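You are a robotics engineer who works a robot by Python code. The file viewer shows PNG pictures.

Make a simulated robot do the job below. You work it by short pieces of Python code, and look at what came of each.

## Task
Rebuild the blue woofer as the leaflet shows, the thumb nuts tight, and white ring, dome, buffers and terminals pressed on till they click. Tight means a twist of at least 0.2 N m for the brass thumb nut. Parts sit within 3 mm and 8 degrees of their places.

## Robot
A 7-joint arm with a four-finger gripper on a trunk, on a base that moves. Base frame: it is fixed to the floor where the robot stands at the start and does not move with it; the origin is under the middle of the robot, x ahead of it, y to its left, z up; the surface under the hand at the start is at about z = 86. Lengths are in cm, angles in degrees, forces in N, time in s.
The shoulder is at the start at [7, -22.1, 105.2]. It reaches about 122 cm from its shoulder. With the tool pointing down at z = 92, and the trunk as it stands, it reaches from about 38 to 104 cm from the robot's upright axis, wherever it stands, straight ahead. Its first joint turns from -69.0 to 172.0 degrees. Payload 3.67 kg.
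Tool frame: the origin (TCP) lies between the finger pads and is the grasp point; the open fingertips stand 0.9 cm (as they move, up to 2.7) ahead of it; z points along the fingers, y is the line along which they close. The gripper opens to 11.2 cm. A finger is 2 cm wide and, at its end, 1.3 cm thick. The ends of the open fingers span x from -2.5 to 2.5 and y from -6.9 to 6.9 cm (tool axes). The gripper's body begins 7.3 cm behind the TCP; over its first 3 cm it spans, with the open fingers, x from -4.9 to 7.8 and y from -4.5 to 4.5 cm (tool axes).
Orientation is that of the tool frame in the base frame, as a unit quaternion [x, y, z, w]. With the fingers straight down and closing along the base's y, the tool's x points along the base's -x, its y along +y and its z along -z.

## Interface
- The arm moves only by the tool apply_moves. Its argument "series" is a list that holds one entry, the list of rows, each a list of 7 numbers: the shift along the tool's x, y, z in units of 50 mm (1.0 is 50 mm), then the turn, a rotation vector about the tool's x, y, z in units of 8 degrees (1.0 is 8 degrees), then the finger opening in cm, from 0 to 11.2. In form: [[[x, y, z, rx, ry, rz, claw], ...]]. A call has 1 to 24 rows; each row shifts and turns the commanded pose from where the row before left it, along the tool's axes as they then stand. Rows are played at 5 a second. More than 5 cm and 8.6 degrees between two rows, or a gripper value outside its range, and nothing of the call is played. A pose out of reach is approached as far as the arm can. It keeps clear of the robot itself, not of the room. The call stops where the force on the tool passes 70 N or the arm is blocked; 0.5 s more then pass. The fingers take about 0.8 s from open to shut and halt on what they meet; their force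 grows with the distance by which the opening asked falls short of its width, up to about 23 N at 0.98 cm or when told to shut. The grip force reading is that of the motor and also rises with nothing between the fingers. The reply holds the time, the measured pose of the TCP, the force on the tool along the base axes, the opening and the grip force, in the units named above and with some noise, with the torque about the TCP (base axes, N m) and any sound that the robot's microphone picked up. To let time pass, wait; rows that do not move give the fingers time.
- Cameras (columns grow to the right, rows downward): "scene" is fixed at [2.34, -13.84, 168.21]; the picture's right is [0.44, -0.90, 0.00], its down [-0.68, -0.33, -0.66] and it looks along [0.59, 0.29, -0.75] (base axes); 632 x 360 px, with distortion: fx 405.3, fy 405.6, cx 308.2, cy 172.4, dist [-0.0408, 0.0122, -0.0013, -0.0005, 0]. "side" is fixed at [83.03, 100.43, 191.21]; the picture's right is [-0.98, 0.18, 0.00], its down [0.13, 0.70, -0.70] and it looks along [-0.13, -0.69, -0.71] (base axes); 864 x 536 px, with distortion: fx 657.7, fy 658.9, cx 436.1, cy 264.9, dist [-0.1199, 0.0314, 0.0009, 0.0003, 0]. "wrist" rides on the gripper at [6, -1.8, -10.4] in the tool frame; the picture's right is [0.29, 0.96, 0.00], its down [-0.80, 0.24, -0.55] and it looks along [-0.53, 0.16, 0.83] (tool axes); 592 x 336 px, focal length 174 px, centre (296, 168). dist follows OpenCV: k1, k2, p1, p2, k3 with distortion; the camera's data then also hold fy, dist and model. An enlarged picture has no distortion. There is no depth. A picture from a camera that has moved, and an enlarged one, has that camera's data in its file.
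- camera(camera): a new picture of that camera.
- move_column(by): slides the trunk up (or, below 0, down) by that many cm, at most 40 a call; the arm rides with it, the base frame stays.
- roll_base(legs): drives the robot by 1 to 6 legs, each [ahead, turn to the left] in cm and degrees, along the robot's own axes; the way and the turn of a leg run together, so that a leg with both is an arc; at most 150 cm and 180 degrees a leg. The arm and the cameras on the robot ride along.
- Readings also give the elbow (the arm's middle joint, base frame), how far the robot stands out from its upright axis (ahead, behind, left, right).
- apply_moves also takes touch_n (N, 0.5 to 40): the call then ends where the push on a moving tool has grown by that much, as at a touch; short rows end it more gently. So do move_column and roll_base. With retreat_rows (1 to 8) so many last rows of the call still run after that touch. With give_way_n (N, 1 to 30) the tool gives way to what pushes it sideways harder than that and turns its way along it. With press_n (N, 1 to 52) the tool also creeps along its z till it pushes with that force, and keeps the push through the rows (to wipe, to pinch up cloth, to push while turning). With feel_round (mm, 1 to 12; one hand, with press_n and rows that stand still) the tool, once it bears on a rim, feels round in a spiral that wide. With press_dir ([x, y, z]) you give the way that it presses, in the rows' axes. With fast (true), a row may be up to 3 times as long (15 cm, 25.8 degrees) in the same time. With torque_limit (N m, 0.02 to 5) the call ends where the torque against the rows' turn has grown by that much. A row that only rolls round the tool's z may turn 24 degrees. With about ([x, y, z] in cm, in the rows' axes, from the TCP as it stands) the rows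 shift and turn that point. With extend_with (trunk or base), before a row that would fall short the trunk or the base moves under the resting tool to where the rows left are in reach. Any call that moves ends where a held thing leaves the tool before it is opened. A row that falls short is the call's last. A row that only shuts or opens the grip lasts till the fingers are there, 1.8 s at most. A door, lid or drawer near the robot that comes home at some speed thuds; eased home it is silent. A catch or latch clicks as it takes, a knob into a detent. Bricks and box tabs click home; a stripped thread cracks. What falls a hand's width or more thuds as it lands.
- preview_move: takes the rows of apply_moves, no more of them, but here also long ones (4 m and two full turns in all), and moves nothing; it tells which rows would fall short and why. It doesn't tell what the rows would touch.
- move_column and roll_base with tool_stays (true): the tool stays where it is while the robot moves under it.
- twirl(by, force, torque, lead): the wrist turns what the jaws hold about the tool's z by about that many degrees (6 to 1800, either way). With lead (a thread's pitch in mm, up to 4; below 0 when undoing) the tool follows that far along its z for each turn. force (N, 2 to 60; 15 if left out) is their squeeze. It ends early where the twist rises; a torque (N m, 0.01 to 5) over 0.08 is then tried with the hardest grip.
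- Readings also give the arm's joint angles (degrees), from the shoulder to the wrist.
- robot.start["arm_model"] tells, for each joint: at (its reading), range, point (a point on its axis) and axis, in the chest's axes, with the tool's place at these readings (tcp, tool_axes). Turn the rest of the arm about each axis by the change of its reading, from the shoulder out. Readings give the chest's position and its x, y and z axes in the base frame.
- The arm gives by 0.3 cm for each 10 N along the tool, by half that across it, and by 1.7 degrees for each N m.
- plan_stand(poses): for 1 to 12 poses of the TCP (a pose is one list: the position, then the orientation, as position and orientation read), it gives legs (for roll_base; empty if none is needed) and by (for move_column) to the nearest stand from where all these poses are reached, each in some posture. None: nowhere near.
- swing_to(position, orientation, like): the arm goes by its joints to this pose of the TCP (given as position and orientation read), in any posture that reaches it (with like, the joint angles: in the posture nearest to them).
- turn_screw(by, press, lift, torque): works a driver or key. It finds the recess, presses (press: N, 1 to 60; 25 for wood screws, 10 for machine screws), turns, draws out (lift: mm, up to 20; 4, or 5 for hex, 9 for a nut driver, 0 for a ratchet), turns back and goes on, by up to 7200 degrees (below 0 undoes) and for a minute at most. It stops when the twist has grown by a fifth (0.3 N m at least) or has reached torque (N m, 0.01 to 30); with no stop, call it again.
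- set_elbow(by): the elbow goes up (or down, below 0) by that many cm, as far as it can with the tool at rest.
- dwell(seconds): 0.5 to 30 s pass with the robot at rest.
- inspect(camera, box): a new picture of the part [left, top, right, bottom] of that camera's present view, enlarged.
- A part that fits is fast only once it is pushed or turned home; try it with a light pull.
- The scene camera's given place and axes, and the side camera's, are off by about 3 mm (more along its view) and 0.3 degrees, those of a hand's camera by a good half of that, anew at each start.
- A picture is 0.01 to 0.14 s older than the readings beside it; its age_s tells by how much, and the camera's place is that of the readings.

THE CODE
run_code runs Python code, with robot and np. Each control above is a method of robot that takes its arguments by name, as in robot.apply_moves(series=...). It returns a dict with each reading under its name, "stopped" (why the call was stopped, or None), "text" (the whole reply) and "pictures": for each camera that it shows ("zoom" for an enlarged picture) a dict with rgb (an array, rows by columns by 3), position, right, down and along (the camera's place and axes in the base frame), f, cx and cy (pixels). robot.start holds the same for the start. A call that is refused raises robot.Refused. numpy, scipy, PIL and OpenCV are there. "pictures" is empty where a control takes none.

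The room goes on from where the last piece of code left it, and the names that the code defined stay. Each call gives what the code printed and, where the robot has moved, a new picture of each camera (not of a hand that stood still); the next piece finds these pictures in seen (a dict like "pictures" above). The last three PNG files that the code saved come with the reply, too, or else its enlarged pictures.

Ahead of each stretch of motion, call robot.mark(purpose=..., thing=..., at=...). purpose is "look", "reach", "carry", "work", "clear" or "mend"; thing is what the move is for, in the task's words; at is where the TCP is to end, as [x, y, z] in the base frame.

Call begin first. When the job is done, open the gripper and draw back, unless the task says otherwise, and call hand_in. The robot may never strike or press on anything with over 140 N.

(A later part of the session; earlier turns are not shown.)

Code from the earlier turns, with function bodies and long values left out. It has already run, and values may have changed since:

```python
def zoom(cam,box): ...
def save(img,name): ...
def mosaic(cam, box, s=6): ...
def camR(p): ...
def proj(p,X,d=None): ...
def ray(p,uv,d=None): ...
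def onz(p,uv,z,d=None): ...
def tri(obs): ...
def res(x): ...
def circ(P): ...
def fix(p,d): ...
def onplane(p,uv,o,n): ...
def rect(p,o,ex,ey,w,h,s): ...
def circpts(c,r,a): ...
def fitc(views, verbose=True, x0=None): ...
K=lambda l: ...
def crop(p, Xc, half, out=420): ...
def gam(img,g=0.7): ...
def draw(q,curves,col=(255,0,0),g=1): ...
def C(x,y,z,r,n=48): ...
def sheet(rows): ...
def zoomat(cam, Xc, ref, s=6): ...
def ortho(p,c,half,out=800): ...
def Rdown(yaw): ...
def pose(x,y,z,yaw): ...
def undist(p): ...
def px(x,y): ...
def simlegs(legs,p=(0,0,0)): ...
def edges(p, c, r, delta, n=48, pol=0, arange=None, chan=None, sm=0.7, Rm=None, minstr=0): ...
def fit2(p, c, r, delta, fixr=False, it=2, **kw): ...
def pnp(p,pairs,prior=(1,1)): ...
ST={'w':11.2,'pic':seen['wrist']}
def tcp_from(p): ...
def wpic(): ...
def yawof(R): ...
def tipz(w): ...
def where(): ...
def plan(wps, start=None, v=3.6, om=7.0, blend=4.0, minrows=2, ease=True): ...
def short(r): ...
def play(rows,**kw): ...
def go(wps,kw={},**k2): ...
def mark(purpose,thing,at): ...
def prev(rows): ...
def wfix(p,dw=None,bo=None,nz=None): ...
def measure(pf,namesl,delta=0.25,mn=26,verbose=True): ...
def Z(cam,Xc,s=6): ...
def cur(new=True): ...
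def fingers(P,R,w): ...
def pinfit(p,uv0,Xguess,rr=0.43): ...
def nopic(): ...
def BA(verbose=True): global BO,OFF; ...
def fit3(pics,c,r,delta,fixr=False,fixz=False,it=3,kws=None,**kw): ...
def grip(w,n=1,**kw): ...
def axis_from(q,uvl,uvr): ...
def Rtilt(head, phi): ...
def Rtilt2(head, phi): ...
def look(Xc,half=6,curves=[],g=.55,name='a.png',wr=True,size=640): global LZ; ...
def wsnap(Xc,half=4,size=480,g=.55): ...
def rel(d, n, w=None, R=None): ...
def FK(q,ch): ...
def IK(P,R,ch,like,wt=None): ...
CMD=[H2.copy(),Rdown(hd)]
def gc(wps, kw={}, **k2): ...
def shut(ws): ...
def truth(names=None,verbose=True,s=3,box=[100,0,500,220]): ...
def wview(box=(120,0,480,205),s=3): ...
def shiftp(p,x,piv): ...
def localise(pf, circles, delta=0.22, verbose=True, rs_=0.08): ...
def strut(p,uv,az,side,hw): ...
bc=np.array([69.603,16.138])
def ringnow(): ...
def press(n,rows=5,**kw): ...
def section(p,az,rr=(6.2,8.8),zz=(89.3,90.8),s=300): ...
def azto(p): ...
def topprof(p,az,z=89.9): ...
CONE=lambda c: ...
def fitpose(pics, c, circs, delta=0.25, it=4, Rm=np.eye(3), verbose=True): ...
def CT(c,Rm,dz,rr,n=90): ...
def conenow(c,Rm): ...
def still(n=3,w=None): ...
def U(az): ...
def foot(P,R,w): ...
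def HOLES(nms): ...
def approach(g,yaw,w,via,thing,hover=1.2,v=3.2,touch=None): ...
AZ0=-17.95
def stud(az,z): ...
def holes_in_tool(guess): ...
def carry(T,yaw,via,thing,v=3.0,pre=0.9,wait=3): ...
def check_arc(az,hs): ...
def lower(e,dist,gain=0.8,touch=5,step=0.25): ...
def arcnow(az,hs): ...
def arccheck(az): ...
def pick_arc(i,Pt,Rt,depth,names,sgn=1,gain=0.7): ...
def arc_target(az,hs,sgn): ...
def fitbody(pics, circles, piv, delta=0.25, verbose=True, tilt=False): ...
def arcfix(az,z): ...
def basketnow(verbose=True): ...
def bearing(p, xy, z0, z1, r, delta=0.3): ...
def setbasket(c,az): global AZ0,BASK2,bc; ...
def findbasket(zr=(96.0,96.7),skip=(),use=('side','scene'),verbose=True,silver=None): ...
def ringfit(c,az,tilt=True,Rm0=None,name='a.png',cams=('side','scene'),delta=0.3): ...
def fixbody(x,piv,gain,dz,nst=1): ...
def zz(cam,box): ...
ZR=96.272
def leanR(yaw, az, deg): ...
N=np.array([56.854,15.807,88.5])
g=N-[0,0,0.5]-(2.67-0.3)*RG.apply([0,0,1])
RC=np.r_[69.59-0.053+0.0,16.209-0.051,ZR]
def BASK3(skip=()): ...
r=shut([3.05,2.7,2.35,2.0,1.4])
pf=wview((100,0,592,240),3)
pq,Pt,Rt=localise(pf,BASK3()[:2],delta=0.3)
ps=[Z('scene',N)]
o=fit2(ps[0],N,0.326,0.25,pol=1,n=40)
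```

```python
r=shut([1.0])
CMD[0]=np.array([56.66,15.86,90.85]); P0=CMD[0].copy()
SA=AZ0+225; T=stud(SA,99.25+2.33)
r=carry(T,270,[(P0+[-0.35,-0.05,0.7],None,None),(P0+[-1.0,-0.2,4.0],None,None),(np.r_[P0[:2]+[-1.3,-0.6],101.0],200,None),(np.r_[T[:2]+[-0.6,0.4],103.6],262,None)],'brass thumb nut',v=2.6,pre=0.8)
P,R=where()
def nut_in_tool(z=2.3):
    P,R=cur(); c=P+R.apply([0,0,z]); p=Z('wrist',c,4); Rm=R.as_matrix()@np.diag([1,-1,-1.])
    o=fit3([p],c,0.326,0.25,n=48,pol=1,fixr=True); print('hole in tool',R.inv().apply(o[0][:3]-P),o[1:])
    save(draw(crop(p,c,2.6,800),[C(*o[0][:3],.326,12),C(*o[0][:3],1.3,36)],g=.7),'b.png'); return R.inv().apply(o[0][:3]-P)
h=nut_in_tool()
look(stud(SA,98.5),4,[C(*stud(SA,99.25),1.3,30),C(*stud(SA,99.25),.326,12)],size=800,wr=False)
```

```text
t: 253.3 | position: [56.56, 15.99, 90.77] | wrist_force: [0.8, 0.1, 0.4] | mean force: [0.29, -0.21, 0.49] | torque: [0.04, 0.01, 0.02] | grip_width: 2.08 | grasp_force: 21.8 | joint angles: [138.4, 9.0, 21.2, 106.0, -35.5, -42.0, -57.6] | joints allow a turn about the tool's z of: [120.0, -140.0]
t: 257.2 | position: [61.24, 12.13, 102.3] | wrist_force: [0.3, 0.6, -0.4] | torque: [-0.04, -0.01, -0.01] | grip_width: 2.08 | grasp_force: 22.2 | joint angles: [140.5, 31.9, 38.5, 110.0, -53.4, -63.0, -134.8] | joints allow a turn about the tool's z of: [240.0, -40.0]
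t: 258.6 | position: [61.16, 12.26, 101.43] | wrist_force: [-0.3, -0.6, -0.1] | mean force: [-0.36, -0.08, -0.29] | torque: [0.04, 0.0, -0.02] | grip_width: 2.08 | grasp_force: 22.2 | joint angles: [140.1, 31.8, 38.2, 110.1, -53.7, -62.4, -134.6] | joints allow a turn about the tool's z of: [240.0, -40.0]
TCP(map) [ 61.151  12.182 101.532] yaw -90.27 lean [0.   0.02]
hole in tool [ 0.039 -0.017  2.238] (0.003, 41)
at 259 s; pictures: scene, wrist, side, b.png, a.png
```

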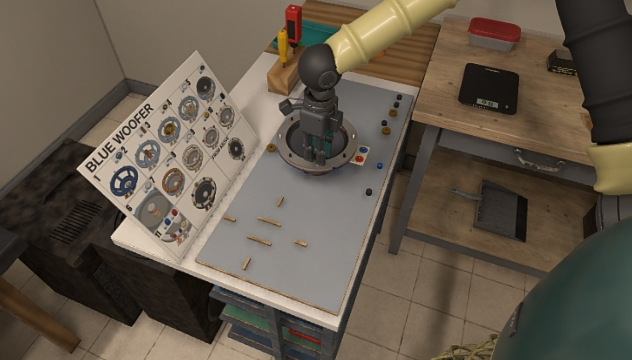

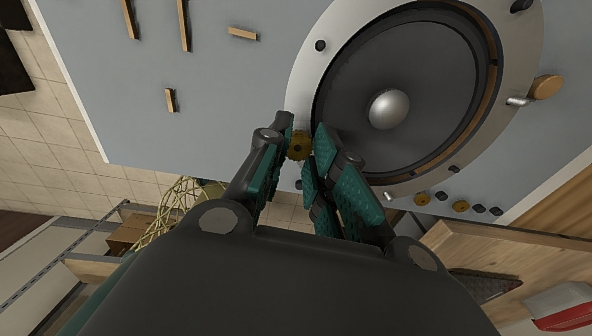

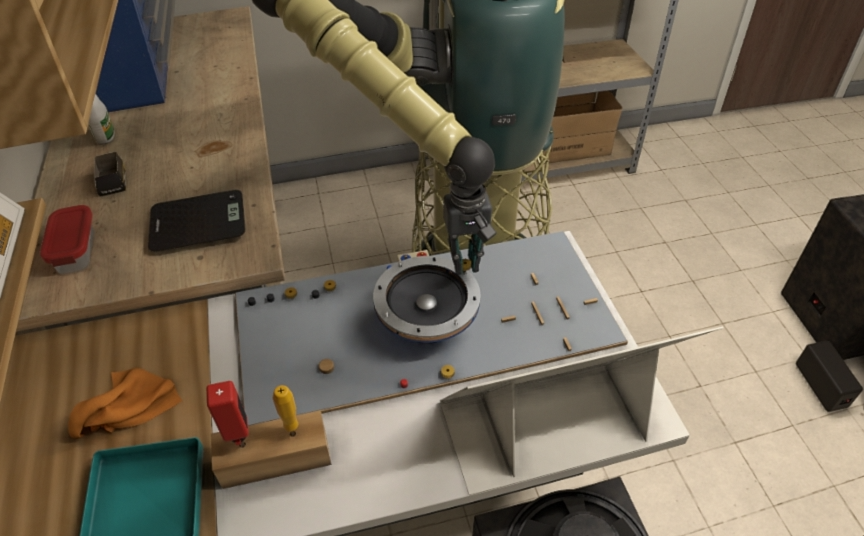

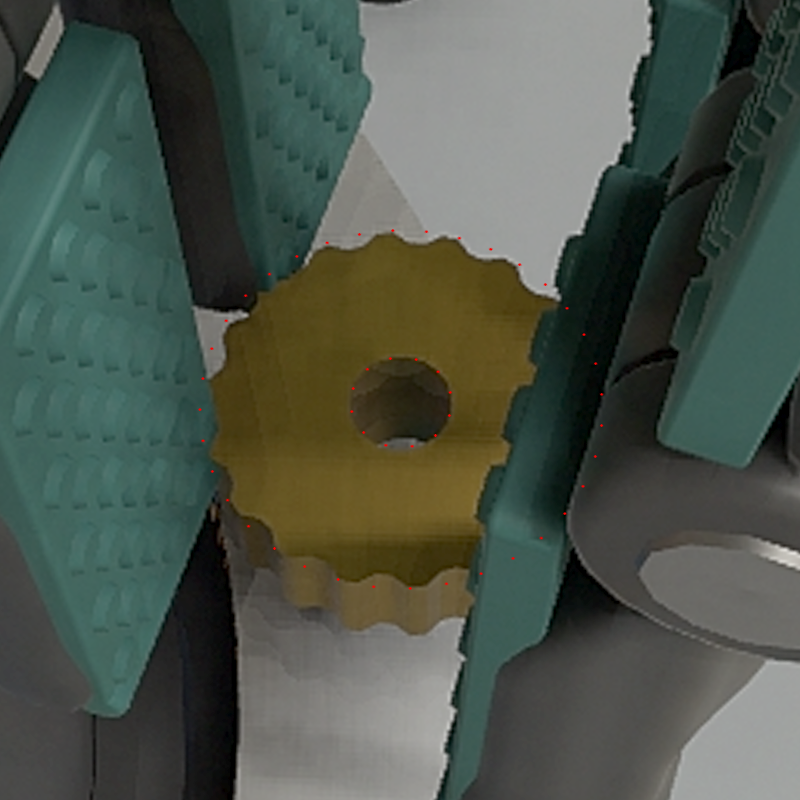

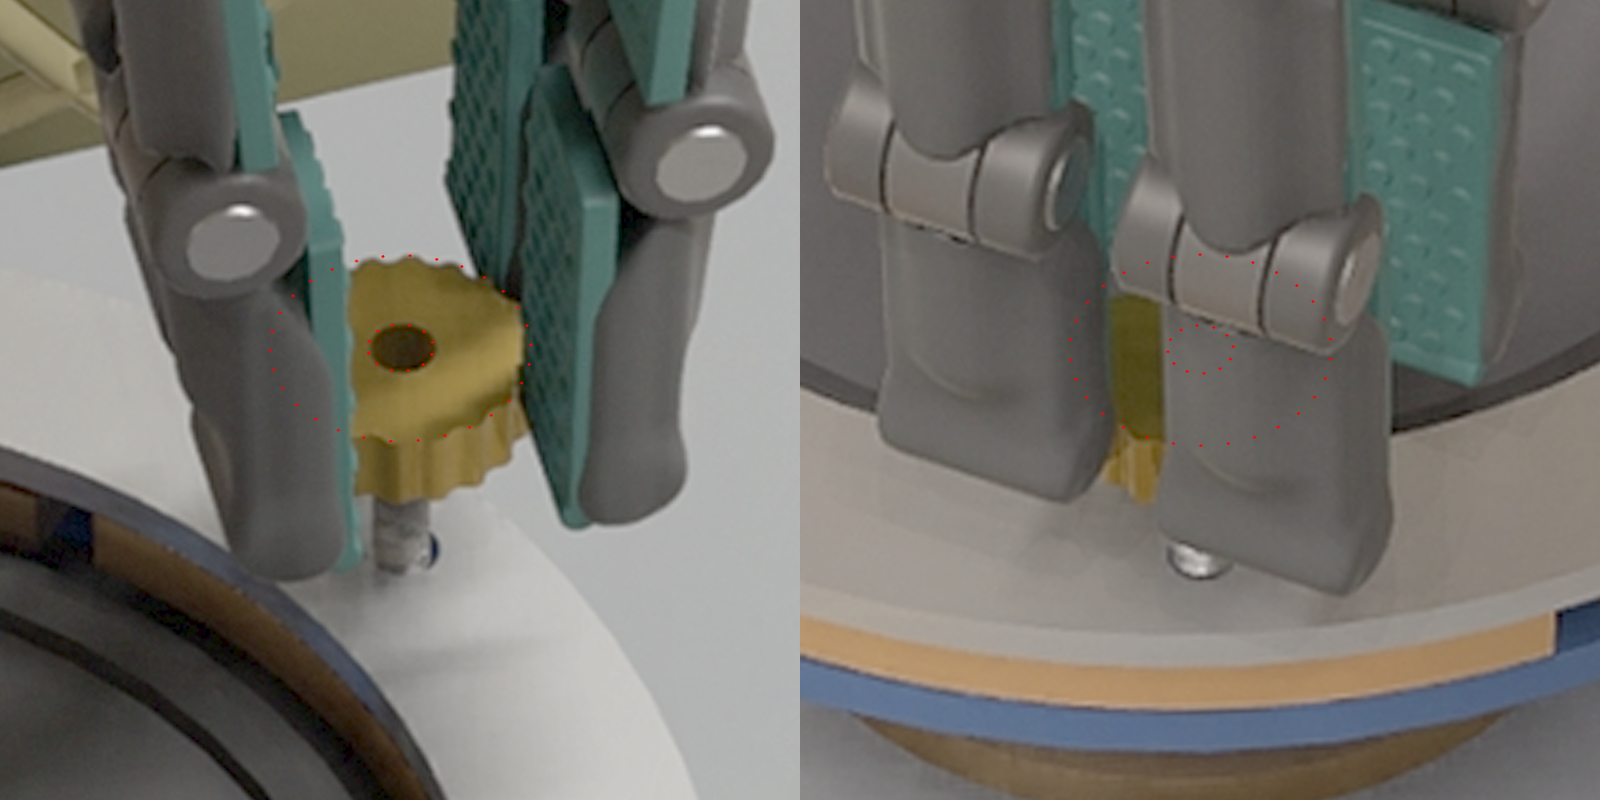

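```python
def BASK3(skip=()):
    L=[(RC,7.95,{}),(RC,10.38,{})]
    for i in range(8):
        if i not in skip: L.append((stud(AZ0+45*i,97.45 if i%2 else 96.97),0.2,{}))
    return L
def partfix(S,h,rr,pol=1,cams=('side','scene'),save_=True,r2=1.3,delta=0.2):
    # S: where the part's top centre should be; h: that point in the tool
    wpic(); pf=wview((100,0,592,260),3); pq,Pt,Rt=localise(pf,BASK3()[:2],delta=0.3)
    c=Pt+Rt.apply(h); print('by wrist',c-S); ims=[]; out=[c-S]
    for cn in cams:
        p=Z(cn,c); o=fit2(p,c,rr,delta,pol=pol,n=40,fixr=True)
        if o: print('by',cn,o[0]-S,o[2:]); out.append(o[0]-S if o[3]>24 else None)
        ims.append(draw(crop(p,c-[0,0,.7],3.5,640),[C(*c,rr,12),C(*c,r2,30)],g=.6))
    ims.append(draw(crop(pq,np.r_[bc,96.3],15,640),[C(*RC,7.95,80),C(*RC,10.38,90)]+[C(*b[0],.2,8) for b in BASK3()[2:]],g=.7))
    if save_: save(np.hstack(ims),'a.png')
    return out,Pt,Rt
out,Pt,Rt=partfix(stud(SA,99.25),h,0.326)
```

```text
true TCP [ 61.188  12.125 101.478] yaw -90.28 lean [0.09 0.03] corr [ 0.037 -0.057 -0.054] [ 0.007 -0.089 -0.003] inliers 186 / 210
by wrist [-0.067 -0.019 -0.01 ]
by side [-0.021  0.01  -0.01 ] (0.0036130031948811425, 40)
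by scene [-0.004 -0.039 -0.01 ] (0.022946776531024726, 9)
at 259 s; pictures: a.png
```

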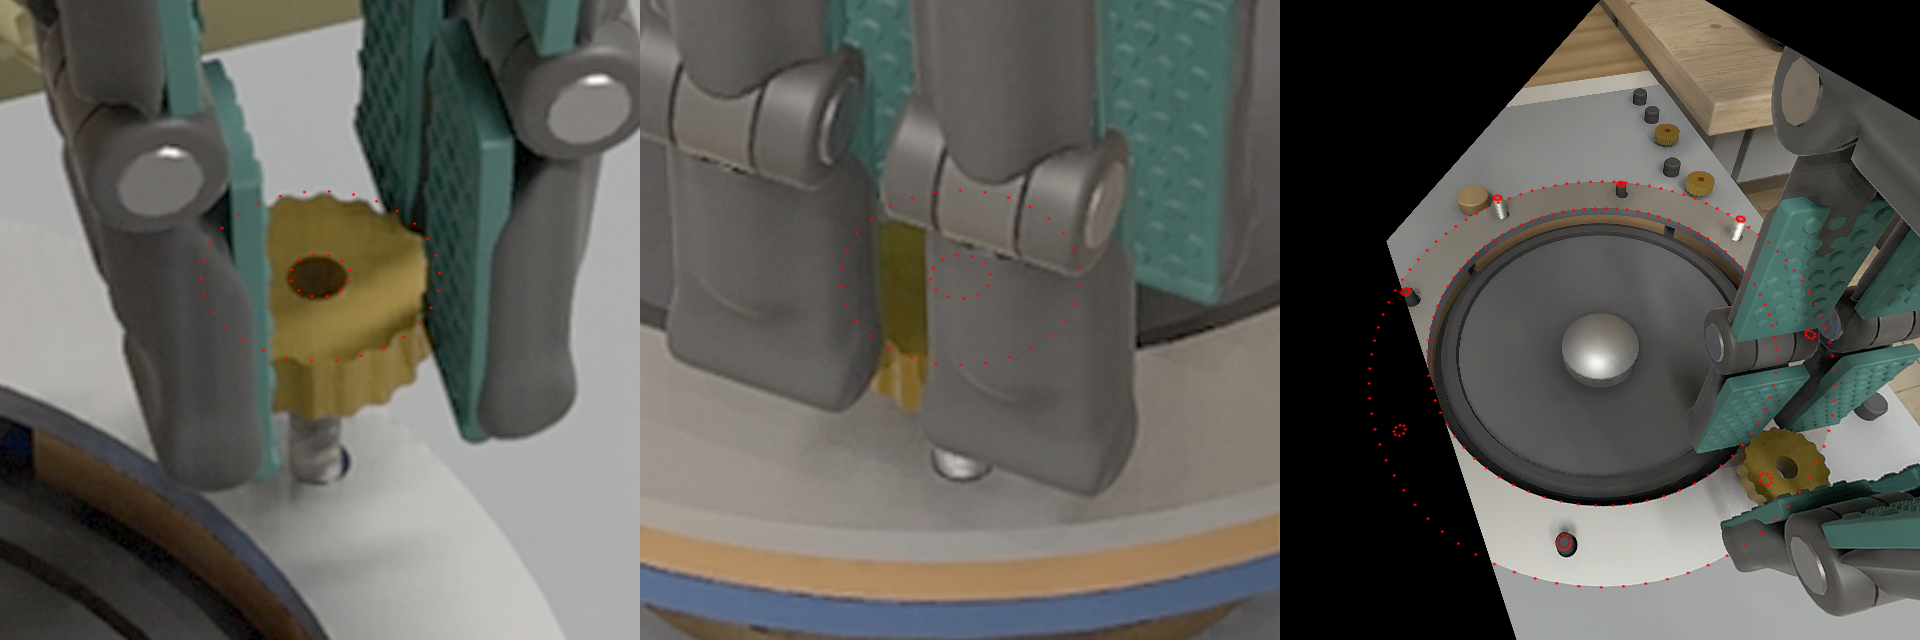

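```python
mark('carry','brass thumb nut',T-[0,0,0.7])
r=lower(np.array([-0.035,0]),1.3,gain=0.6,touch=3,step=0.15)
r=robot.dwell(seconds=0.5); short(r)
out,Pt,Rt=partfix(stud(SA,98.78),h,0.326)
```

```text
t: 260.5 | position: [61.21, 12.15, 101.06] | wrist_force: [0.5, 1.5, -0.4] | torque: [0.01, -0.05, -0.02] | grip_width: 2.08 | grasp_force: 22.1 | joint angles: [139.8, 31.6, 37.9, 110.2, -54.1, -61.9, -134.4] | joints allow a turn about the tool's z of: [240.0, -40.0] | stopped in row 7: the force on the tool changed by as much as was asked; the commanded pose now lies on the row's line, as far along as the tool got
t: 261.0 | position: [61.21, 12.15, 101.06] | wrist_force: [0.7, 2.2, -1.1] | mean force: [1.54, 1.01, -0.72] | torque: [0.04, -0.06, -0.04] | grip_width: 2.08 | grasp_force: 21.9 | joint angles: [139.8, 31.6, 37.9, 110.2, -54.1, -61.9, -134.4]
true TCP [ 61.18   12.163 100.955] yaw -90.23 lean [0.21 0.09] corr [ 0.146 -0.038 -0.046] [ 0.025 -0.116 -0.004] inliers 185 / 210
by wrist [-0.07   0.022 -0.063]
by side [-0.034  0.046 -0.063] (0.0037914462174962194, 40)
by scene [ 0.066  0.045 -0.063] (0.02246738836760409, 15)
at 261 s; pictures: scene, wrist, side, a.png
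```

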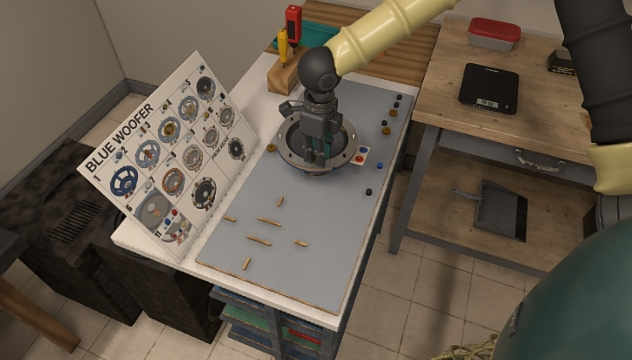

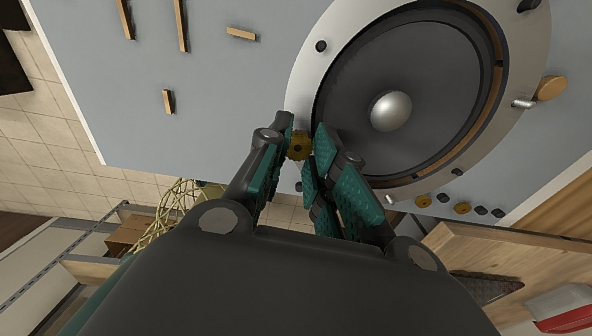

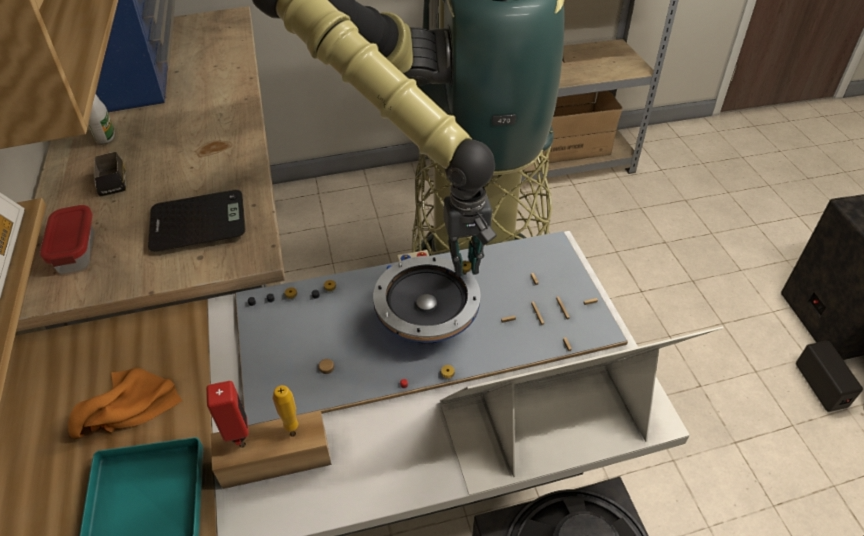

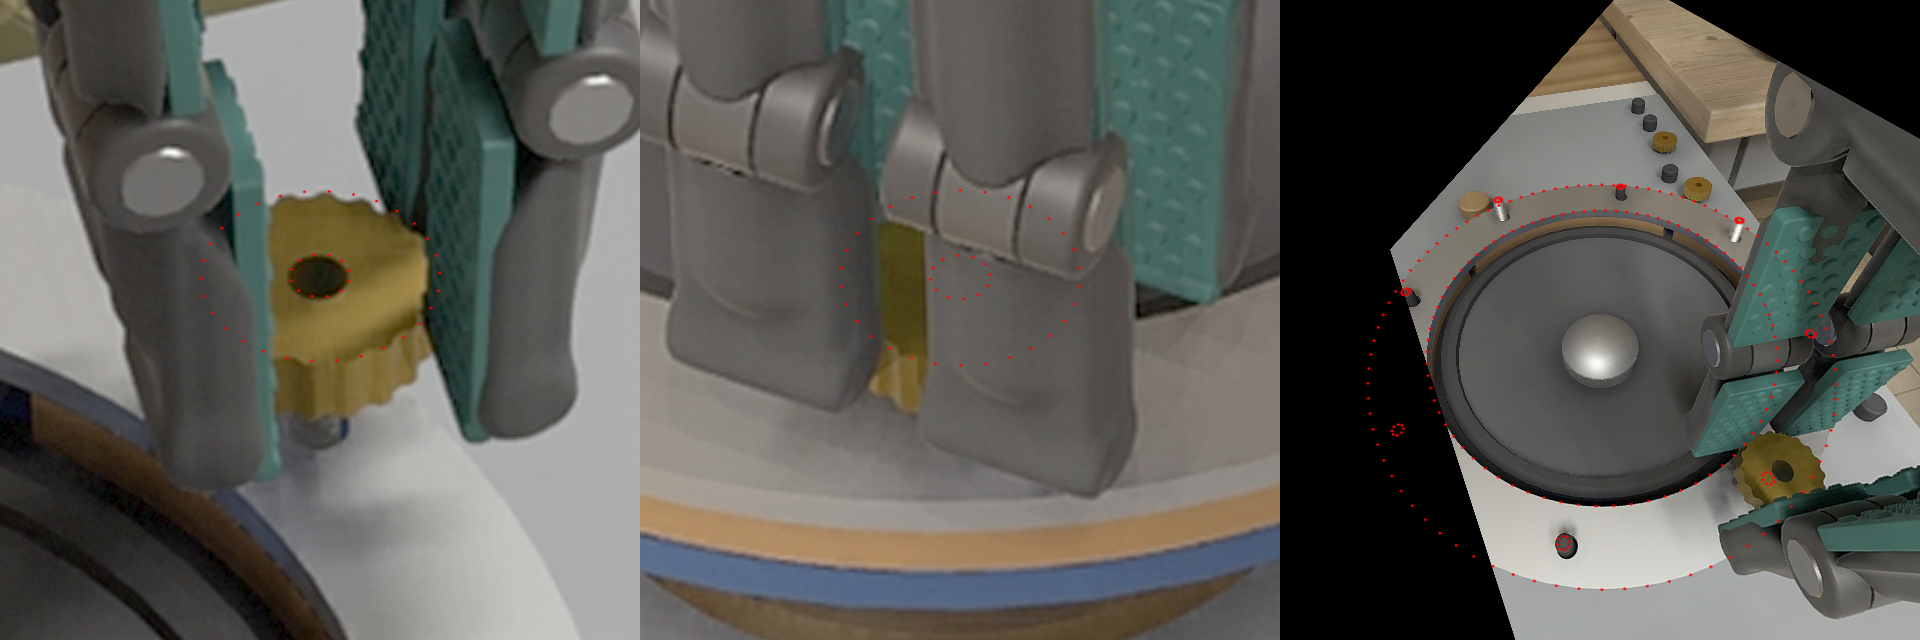

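```python
mark('work','brass thumb nut',stud(SA,100.0))
r=play([[0,0,0,0,0,1.5,ST['w']]]+[[0,0,0,0,0,2.8,ST['w']]]*8+[[0,0,0,0,0,1.3,ST['w']]],press_n=3,torque_limit=0.15)
print(r['text'])
P,R=where()
out,Pt,Rt=partfix(stud(SA,98.65),h,0.326)
```

```text
t: 264.3 | position: [61.31, 12.24, 100.28] | wrist_force: [1.6, -0.4, -0.5] | torque: [-0.03, -0.02, 0.01] | grip_width: 2.08 | grasp_force: 22.3 | joint angles: [152.9, -6.8, 1.5, 110.3, 7.6, -42.6, 16.2] | joints allow a turn about the tool's z of: [30.0, -250.0]
t: 264.3
position: [61.31, 12.24, 100.28]
orientation: [-0.561, 0.828, -0.001, 0.001]
wrist_force: [1.6, -0.4, -0.5]
torque: [-0.03, -0.02, 0.01]
grip_width: 2.08
grasp_force: 22.3
joint angles: [152.9, -6.8, 1.5, 110.3, 7.6, -42.6, 16.2]
elbow: [58.17, -22.72, 155.37]
joints allow a turn about the tool's z of: [30.0, -250.0]
trunk travel left (down, up): [-55.8, 28.2]
robot x, y, heading: [39.22, -55.33, 85.7]
stands out: [74.5, 28.0, 30.0, 30.0]
chest position: [39.59, -55.21, 110.98]
chest axes: [[0.0774, 0.997, -0.0002], [-0.997, 0.0774, 0.0006], [0.0006, 0.0001, 1.0]]
TCP(map) [ 60.991  12.162 100.251] yaw 68.23 lean [ 0.24 -0.13]
true TCP [ 61.21   12.22  100.299] yaw 68.23 lean [ 0.24 -0.17] corr [0.218 0.058 0.048] [-0.042 -0.001 -0.002] inliers 173 / 207
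by wrist [-0.021 -0.013 -0.589]
by side [-0.007  0.107 -0.589] (0.0037821068544430514, 34)
by scene [-0.033  0.224 -0.589] (0.013943429037607674, 15)
at 264 s; pictures: scene, wrist, side, a.png
```

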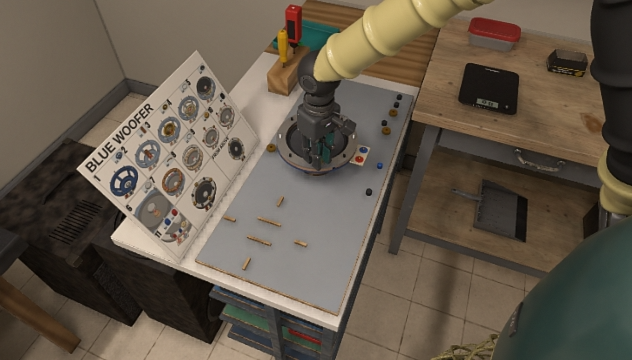

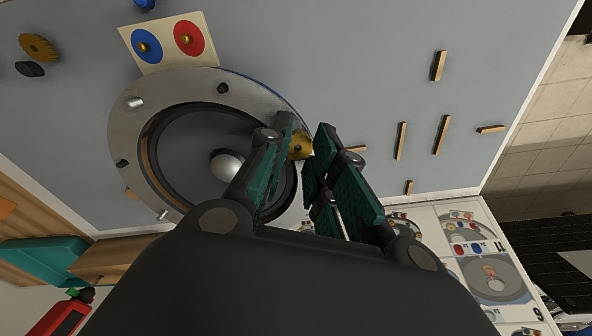

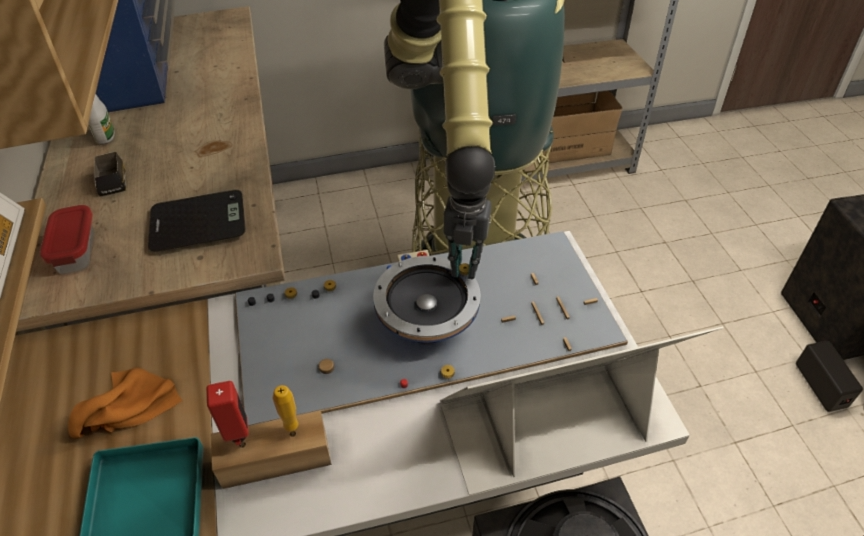

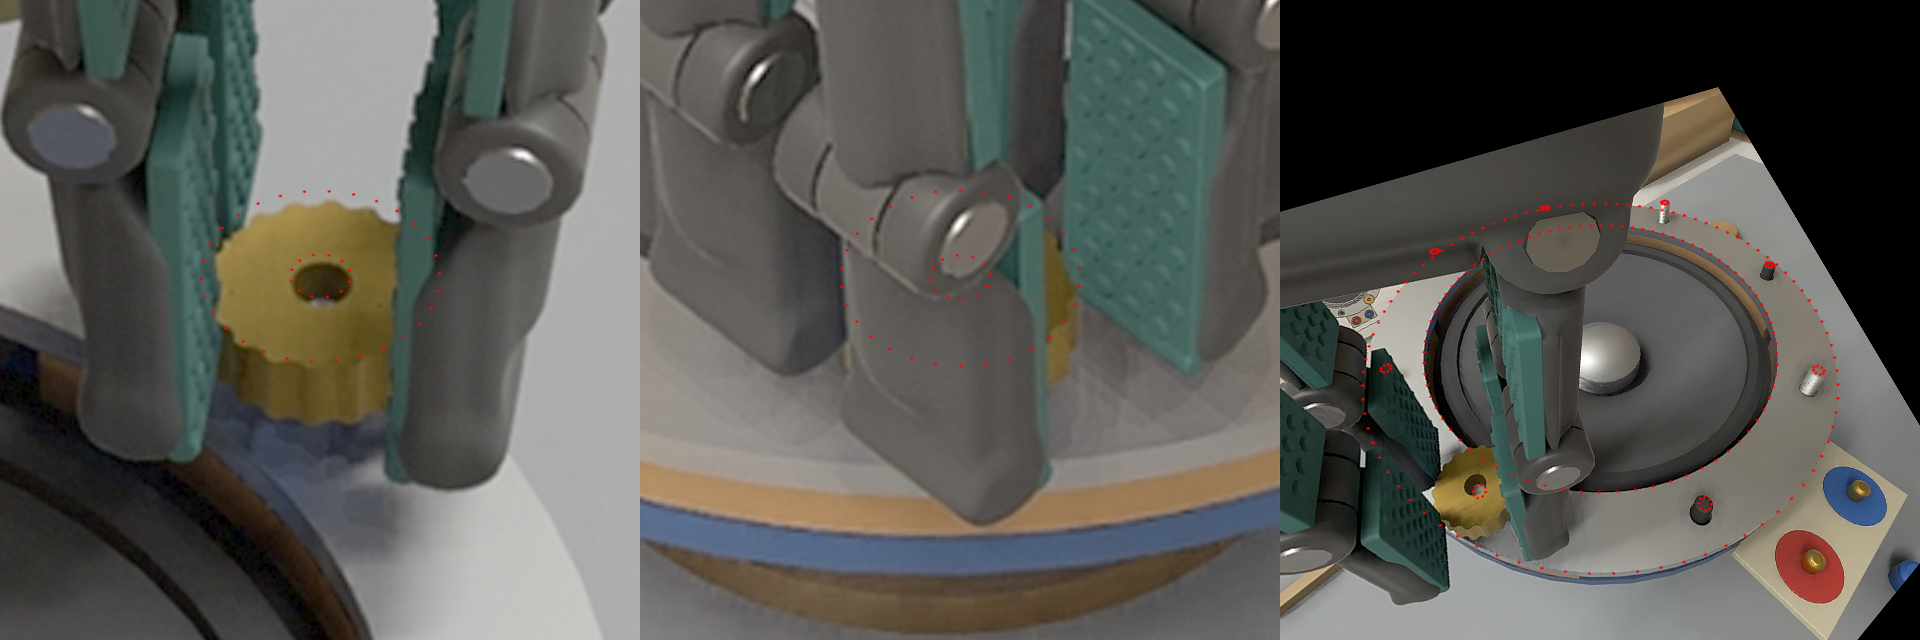

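```python
r=press(3,3)
def nutz(az,z0,cams=('side','scene')):
    S=stud(az,z0); ims=[]
    for cn in cams:
        p=Z(cn,S); o=fit2(p,S,0.326,0.25,pol=1,n=40,fixr=True)
        if o:
            c,v=ray(p,proj(p,o[0])); v=v[0]; t=((S[:2]-c[:2])@v[:2])/(v[:2]@v[:2]); Q=c+t*v
            print(cn,'nut top z %.3f'%Q[2],'side off',(Q-S)[:2].round(3),o[2:])
        ims.append(draw(crop(p,S-[0,0,.6],3.2,700),[C(*S,.326,12),C(*S,1.3,30)],g=.6))
    save(np.hstack(ims),'a.png')
nutz(SA,97.95); h=nut_in_tool()
```

```text
t: 265.1 | position: [61.3, 12.23, 100.28] | wrist_force: [5.3, 2.3, 3.6] | mean force: [4.69, 1.37, 2.36] | torque: [0.04, -0.11, 0.01] | grip_width: 2.08 | grasp_force: 22.4 | joint angles: [152.9, -6.8, 1.5, 110.4, 7.6, -42.5, 16.3] | joints allow a turn about the tool's z of: [30.0, -250.0]
side nut top z 97.952 side off [-0.041  0.01 ] (0.0035646602672744776, 40)
scene nut top z 98.098 side off [-0.093  0.208] (0.007249707534139699, 16)
hole in tool [ 0.082 -0.031  2.18 ] (0.001, 44)
at 265 s; pictures: scene, wrist, side, a.png, b.png
```

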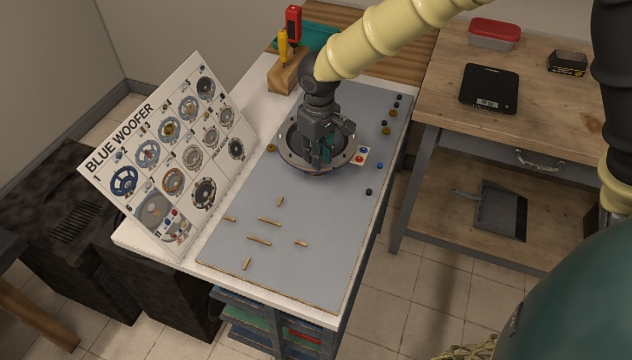

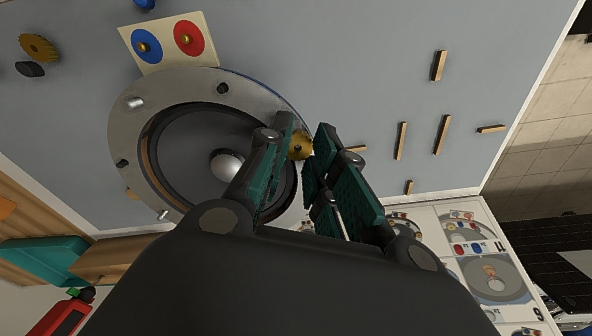

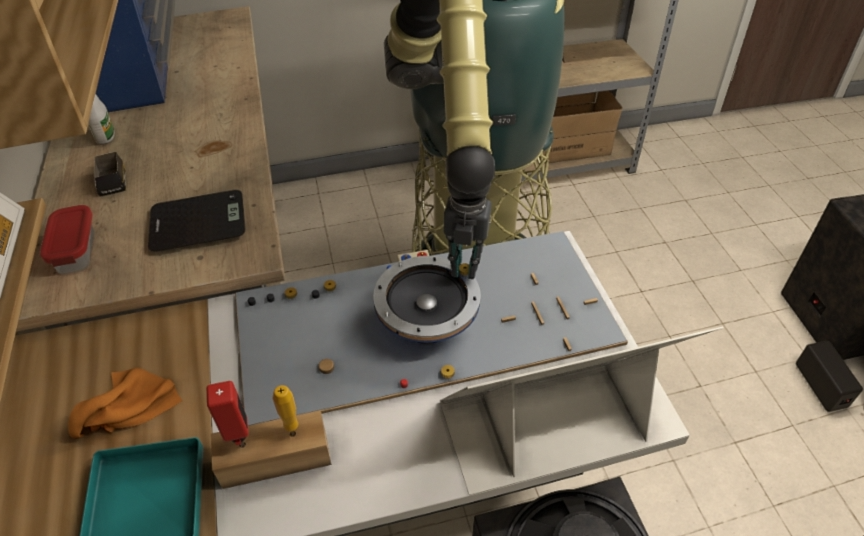

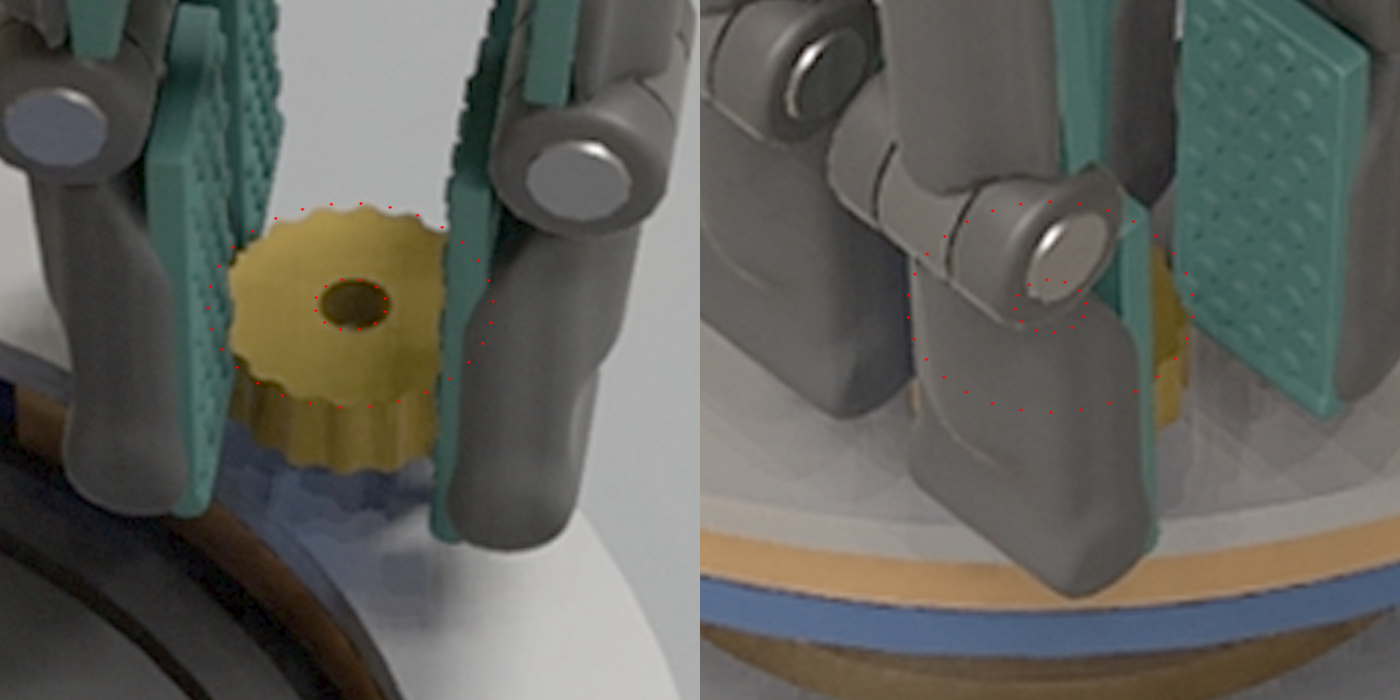

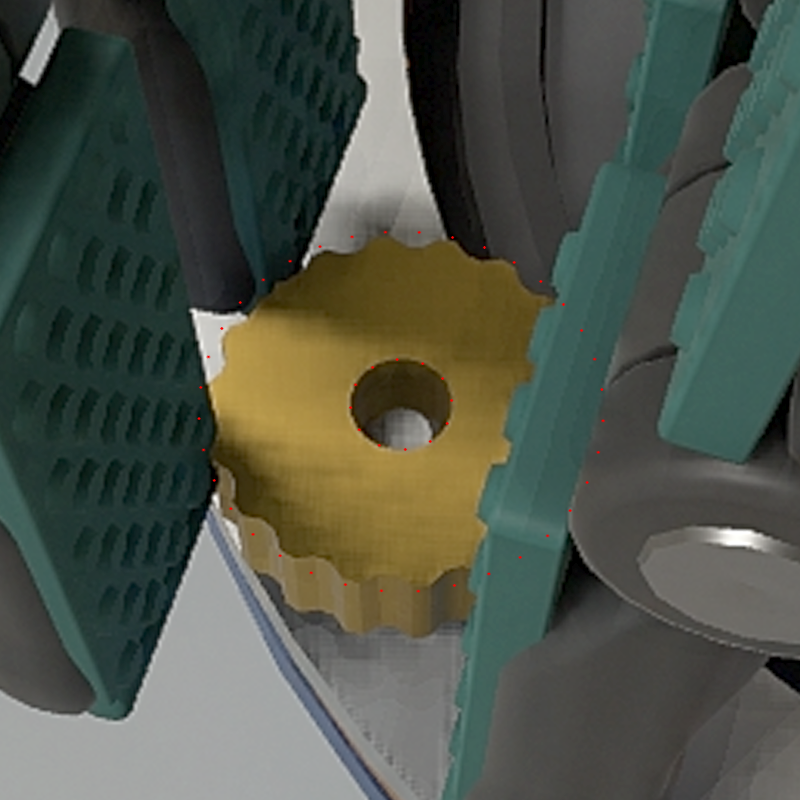

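```python
R=cur()[1]
rows=rel([0.05,0.02,0.08],1,w=2.0,R=R)+still(1,3.2)
rows+=[[0,0,0.06,0,0,0,3.2]]+[[0,0,0,0,0,-2.8,3.2]]*7+[[0,0,0,0,0,-1.4,3.2]]
r=play(rows)
h=nut_in_tool(1.9); where()
```

```text
t: 267.8 | position: [61.21, 12.27, 99.84] | wrist_force: [-0.7, -0.4, 0.3] | torque: [0.03, -0.04, 0.04] | grip_width: 3.17 | grasp_force: 0.1 | joint angles: [143.0, 26.3, 30.9, 110.4, -48.0, -56.0, -105.9] | joints allow a turn about the tool's z of: [200.0, -80.0]
hole in tool [ 0.054 -0.044  1.784] (0.001, 42)
TCP(map) [61.192 12.198 99.851] yaw -123.27 lean [ 0.27 -0.14]
at 268 s; pictures: scene, wrist, side, b.png
```

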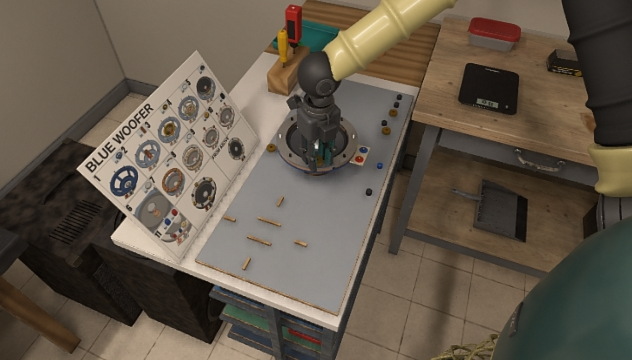

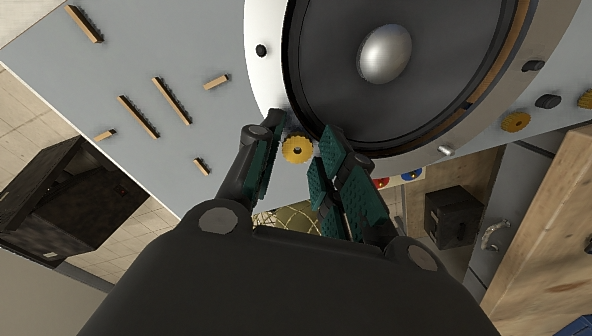

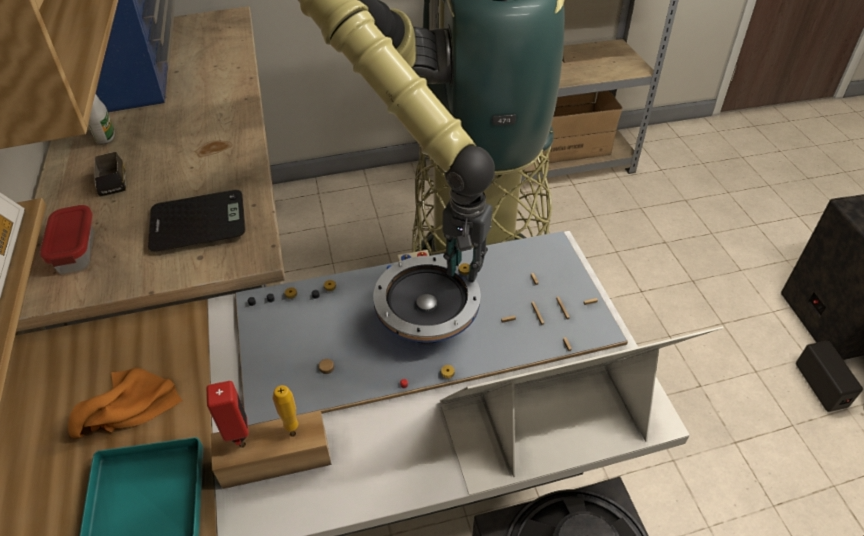

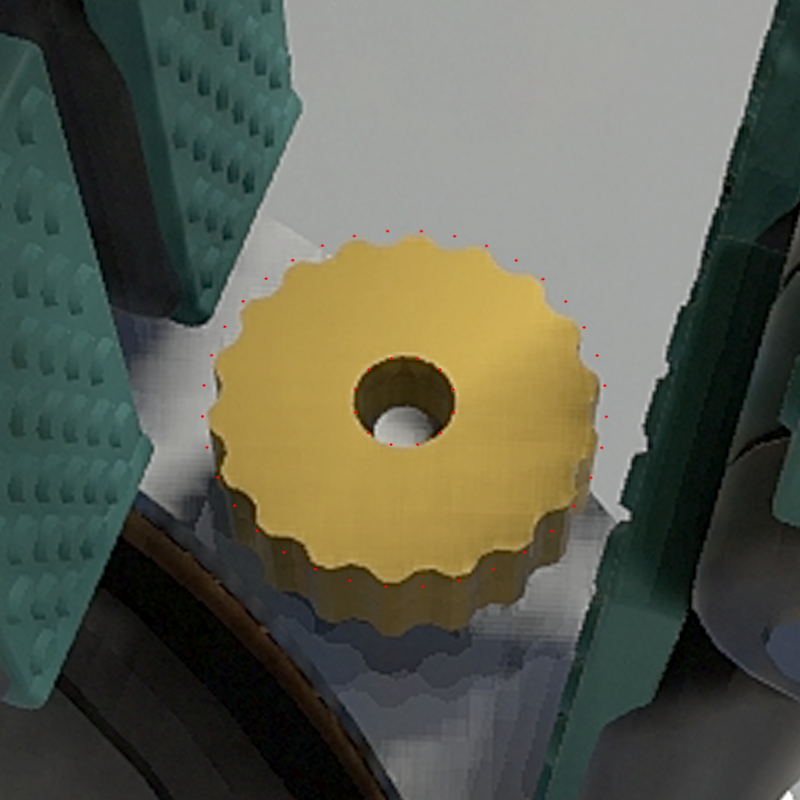

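```python
r=robot.twirl(by=1800,force=15,torque=0.3,lead=1.0); print(r['text'])
ST['w']=r['grip_width']
where(); nutz(SA,97.65); h=nut_in_tool(1.9)
```

```text
t: 332.1
position: [61.15, 12.22, 99.71]
orientation: [-0.461, 0.887, 0.007, 0.001]
wrist_force: [-0.1, 0.7, 0.2]
mean force: [0.4, -0.15, -0.52]
torque: [0.01, 0.04, 0.01]
grip_width: 3.29
grasp_force: 0.0
joint angles: [152.7, -10.3, -1.4, 111.0, 15.2, -41.7, 22.9]
elbow: [55.0, -22.51, 154.68]
trunk travel left (down, up): [-55.8, 28.2]
robot x, y, heading: [39.22, -55.33, 85.7]
stands out: [74.6, 28.0, 30.0, 30.0]
chest position: [39.55, -55.2, 110.98]
chest axes: [[0.0773, 0.997, -0.0002], [-0.997, 0.0773, 0.0002], [0.0002, 0.0002, 1.0]]
fingers rolled: 1260.0
strokes: 8
TCP(map) [61.146 12.16  99.688] yaw 54.84 lean [-0.22  0.78]
side nut top z 97.638 side off [-0.076  0.019] (0.001749620706455235, 30)
scene nut top z 97.468 side off [ 0.001 -0.002] (0.007390719278128233, 25)
hole in tool [ 0.112 -0.023  1.896] (0.001, 50)
at 332 s; pictures: scene, wrist, side, a.png, b.png
```

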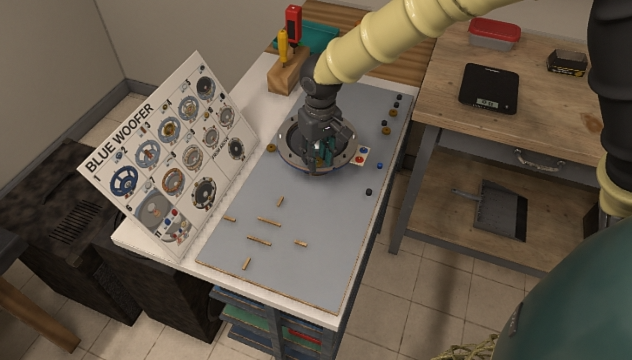

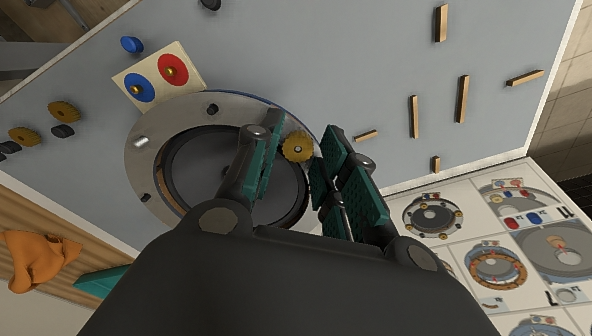

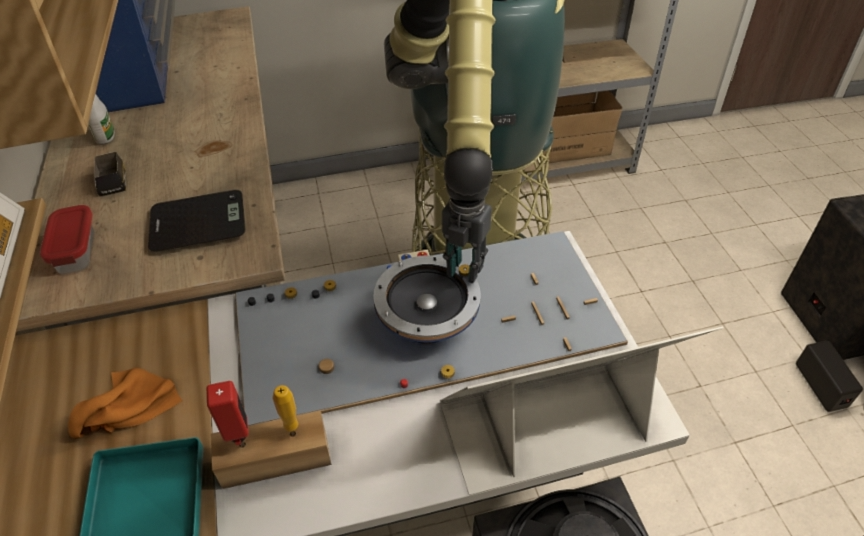

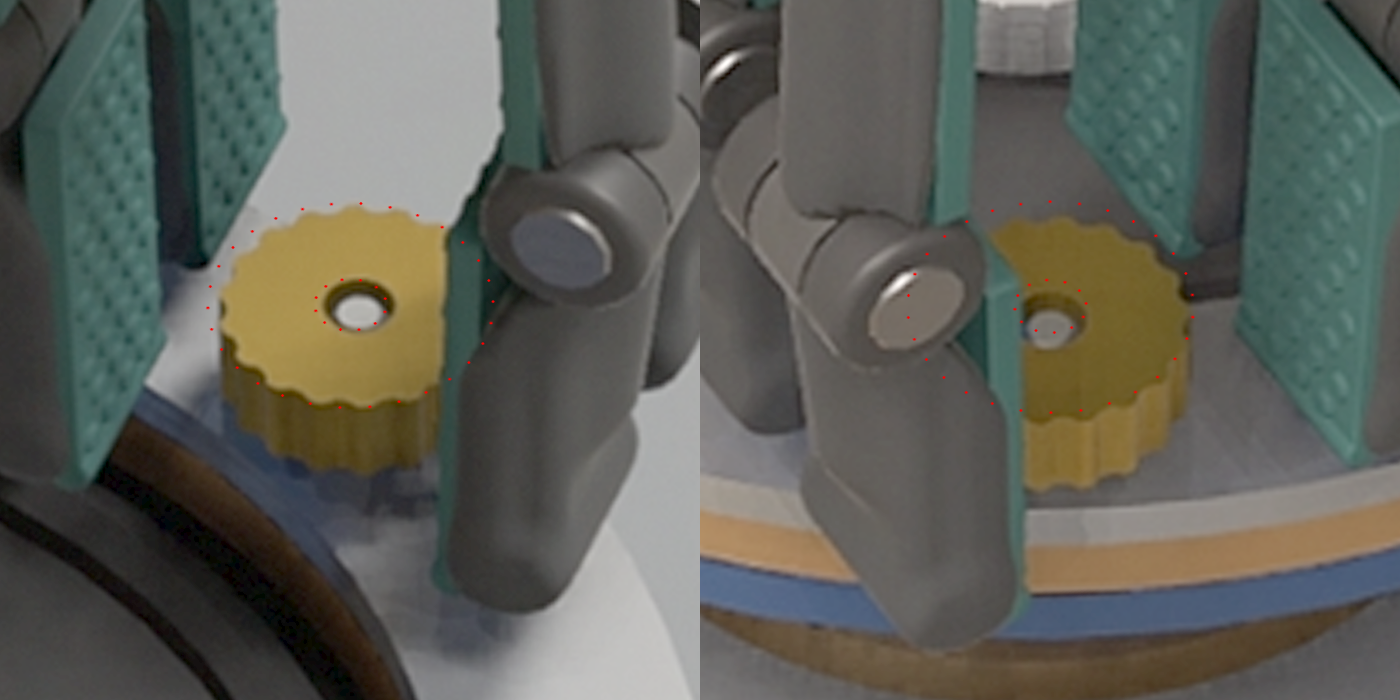

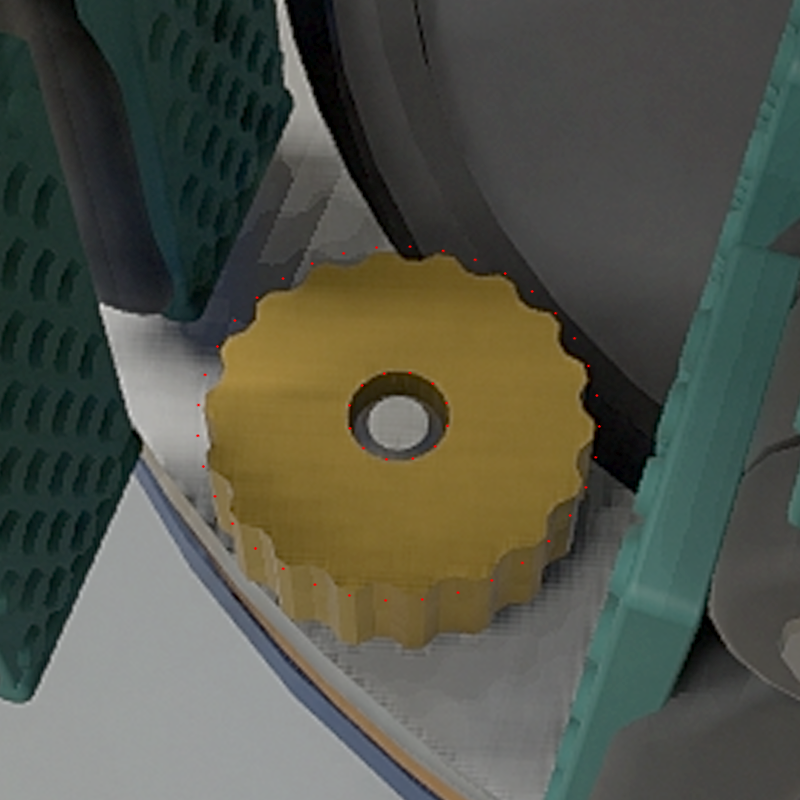

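```python
print({k:v for k,v in r.items() if k not in('pictures','text')})
def ringnow(name='c.png'):
    global RC
    c=RC.copy(); pics=[Z(cn,c+d) for cn in('side','scene') for d in([0,5,0],[0,-5,0])]
    x=fitbody(pics,[(c,7.95,{}),(c,10.38,{})],c,tilt=True,delta=0.3); RC=np.r_[c[:2]+x[:2],ZR]; print('ring',c+x[:3]); return x
findbasket(zr=(96.4,96.8),silver=(96.45,97.15),skip=(5,)); x=ringnow()
S=stud(SA,97.57); ps=[Z('side',S),Z('scene',S)]; print(S,fit3(ps,S,0.326,0.1,n=40,pol=1,fixr=True,chan=[1,0.5,-1.5]))
```

```text
{'stopped': None, 't': 332.1, 'position': [61.15, 12.22, 99.71], 'orientation': [-0.461, 0.887, 0.007, 0.001], 'wrist_force': [-0.1, 0.7, 0.2], 'mean force': [0.4, -0.15, -0.52], 'torque': [0.01, 0.04, 0.01], 'grip_width': 3.29, 'grasp_force': 0.0, 'joint angles': [152.7, -10.3, -1.4, 111.0, 15.2, -41.7, 22.9], 'elbow': [55.0, -22.51, 154.68], 'trunk travel left (down, up)': [-55.8, 28.2], 'robot x, y, heading': [39.22, -55.33, 85.7], 'stands out': [74.6, 28.0, 30.0, 30.0], 'chest position': [39.55, -55.2, 110.98], 'chest axes': [[0.0773, 0.997, -0.0002], [-0.997, 0.0773, 0.0002], [0.0002, 0.0002, 1.0]], 'fingers rolled': 1260.0, 'strokes': 8}
basket [69.521 16.125] az -19.54 n 20 inl 20 med 0.004
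body shift [-0.063 -0.095  0.013] turn [-0.029  0.136  0.   ] inliers 309 / 361
ring [69.474 16.063 96.285]
[61.173 12.094 97.57 ] (array([61.149, 12.14 , 97.572,  0.326]), 0.003, 71)
at 332 s; pictures: 1127_zoom.png, 1128_zoom.png, 1129_zoom.png
```

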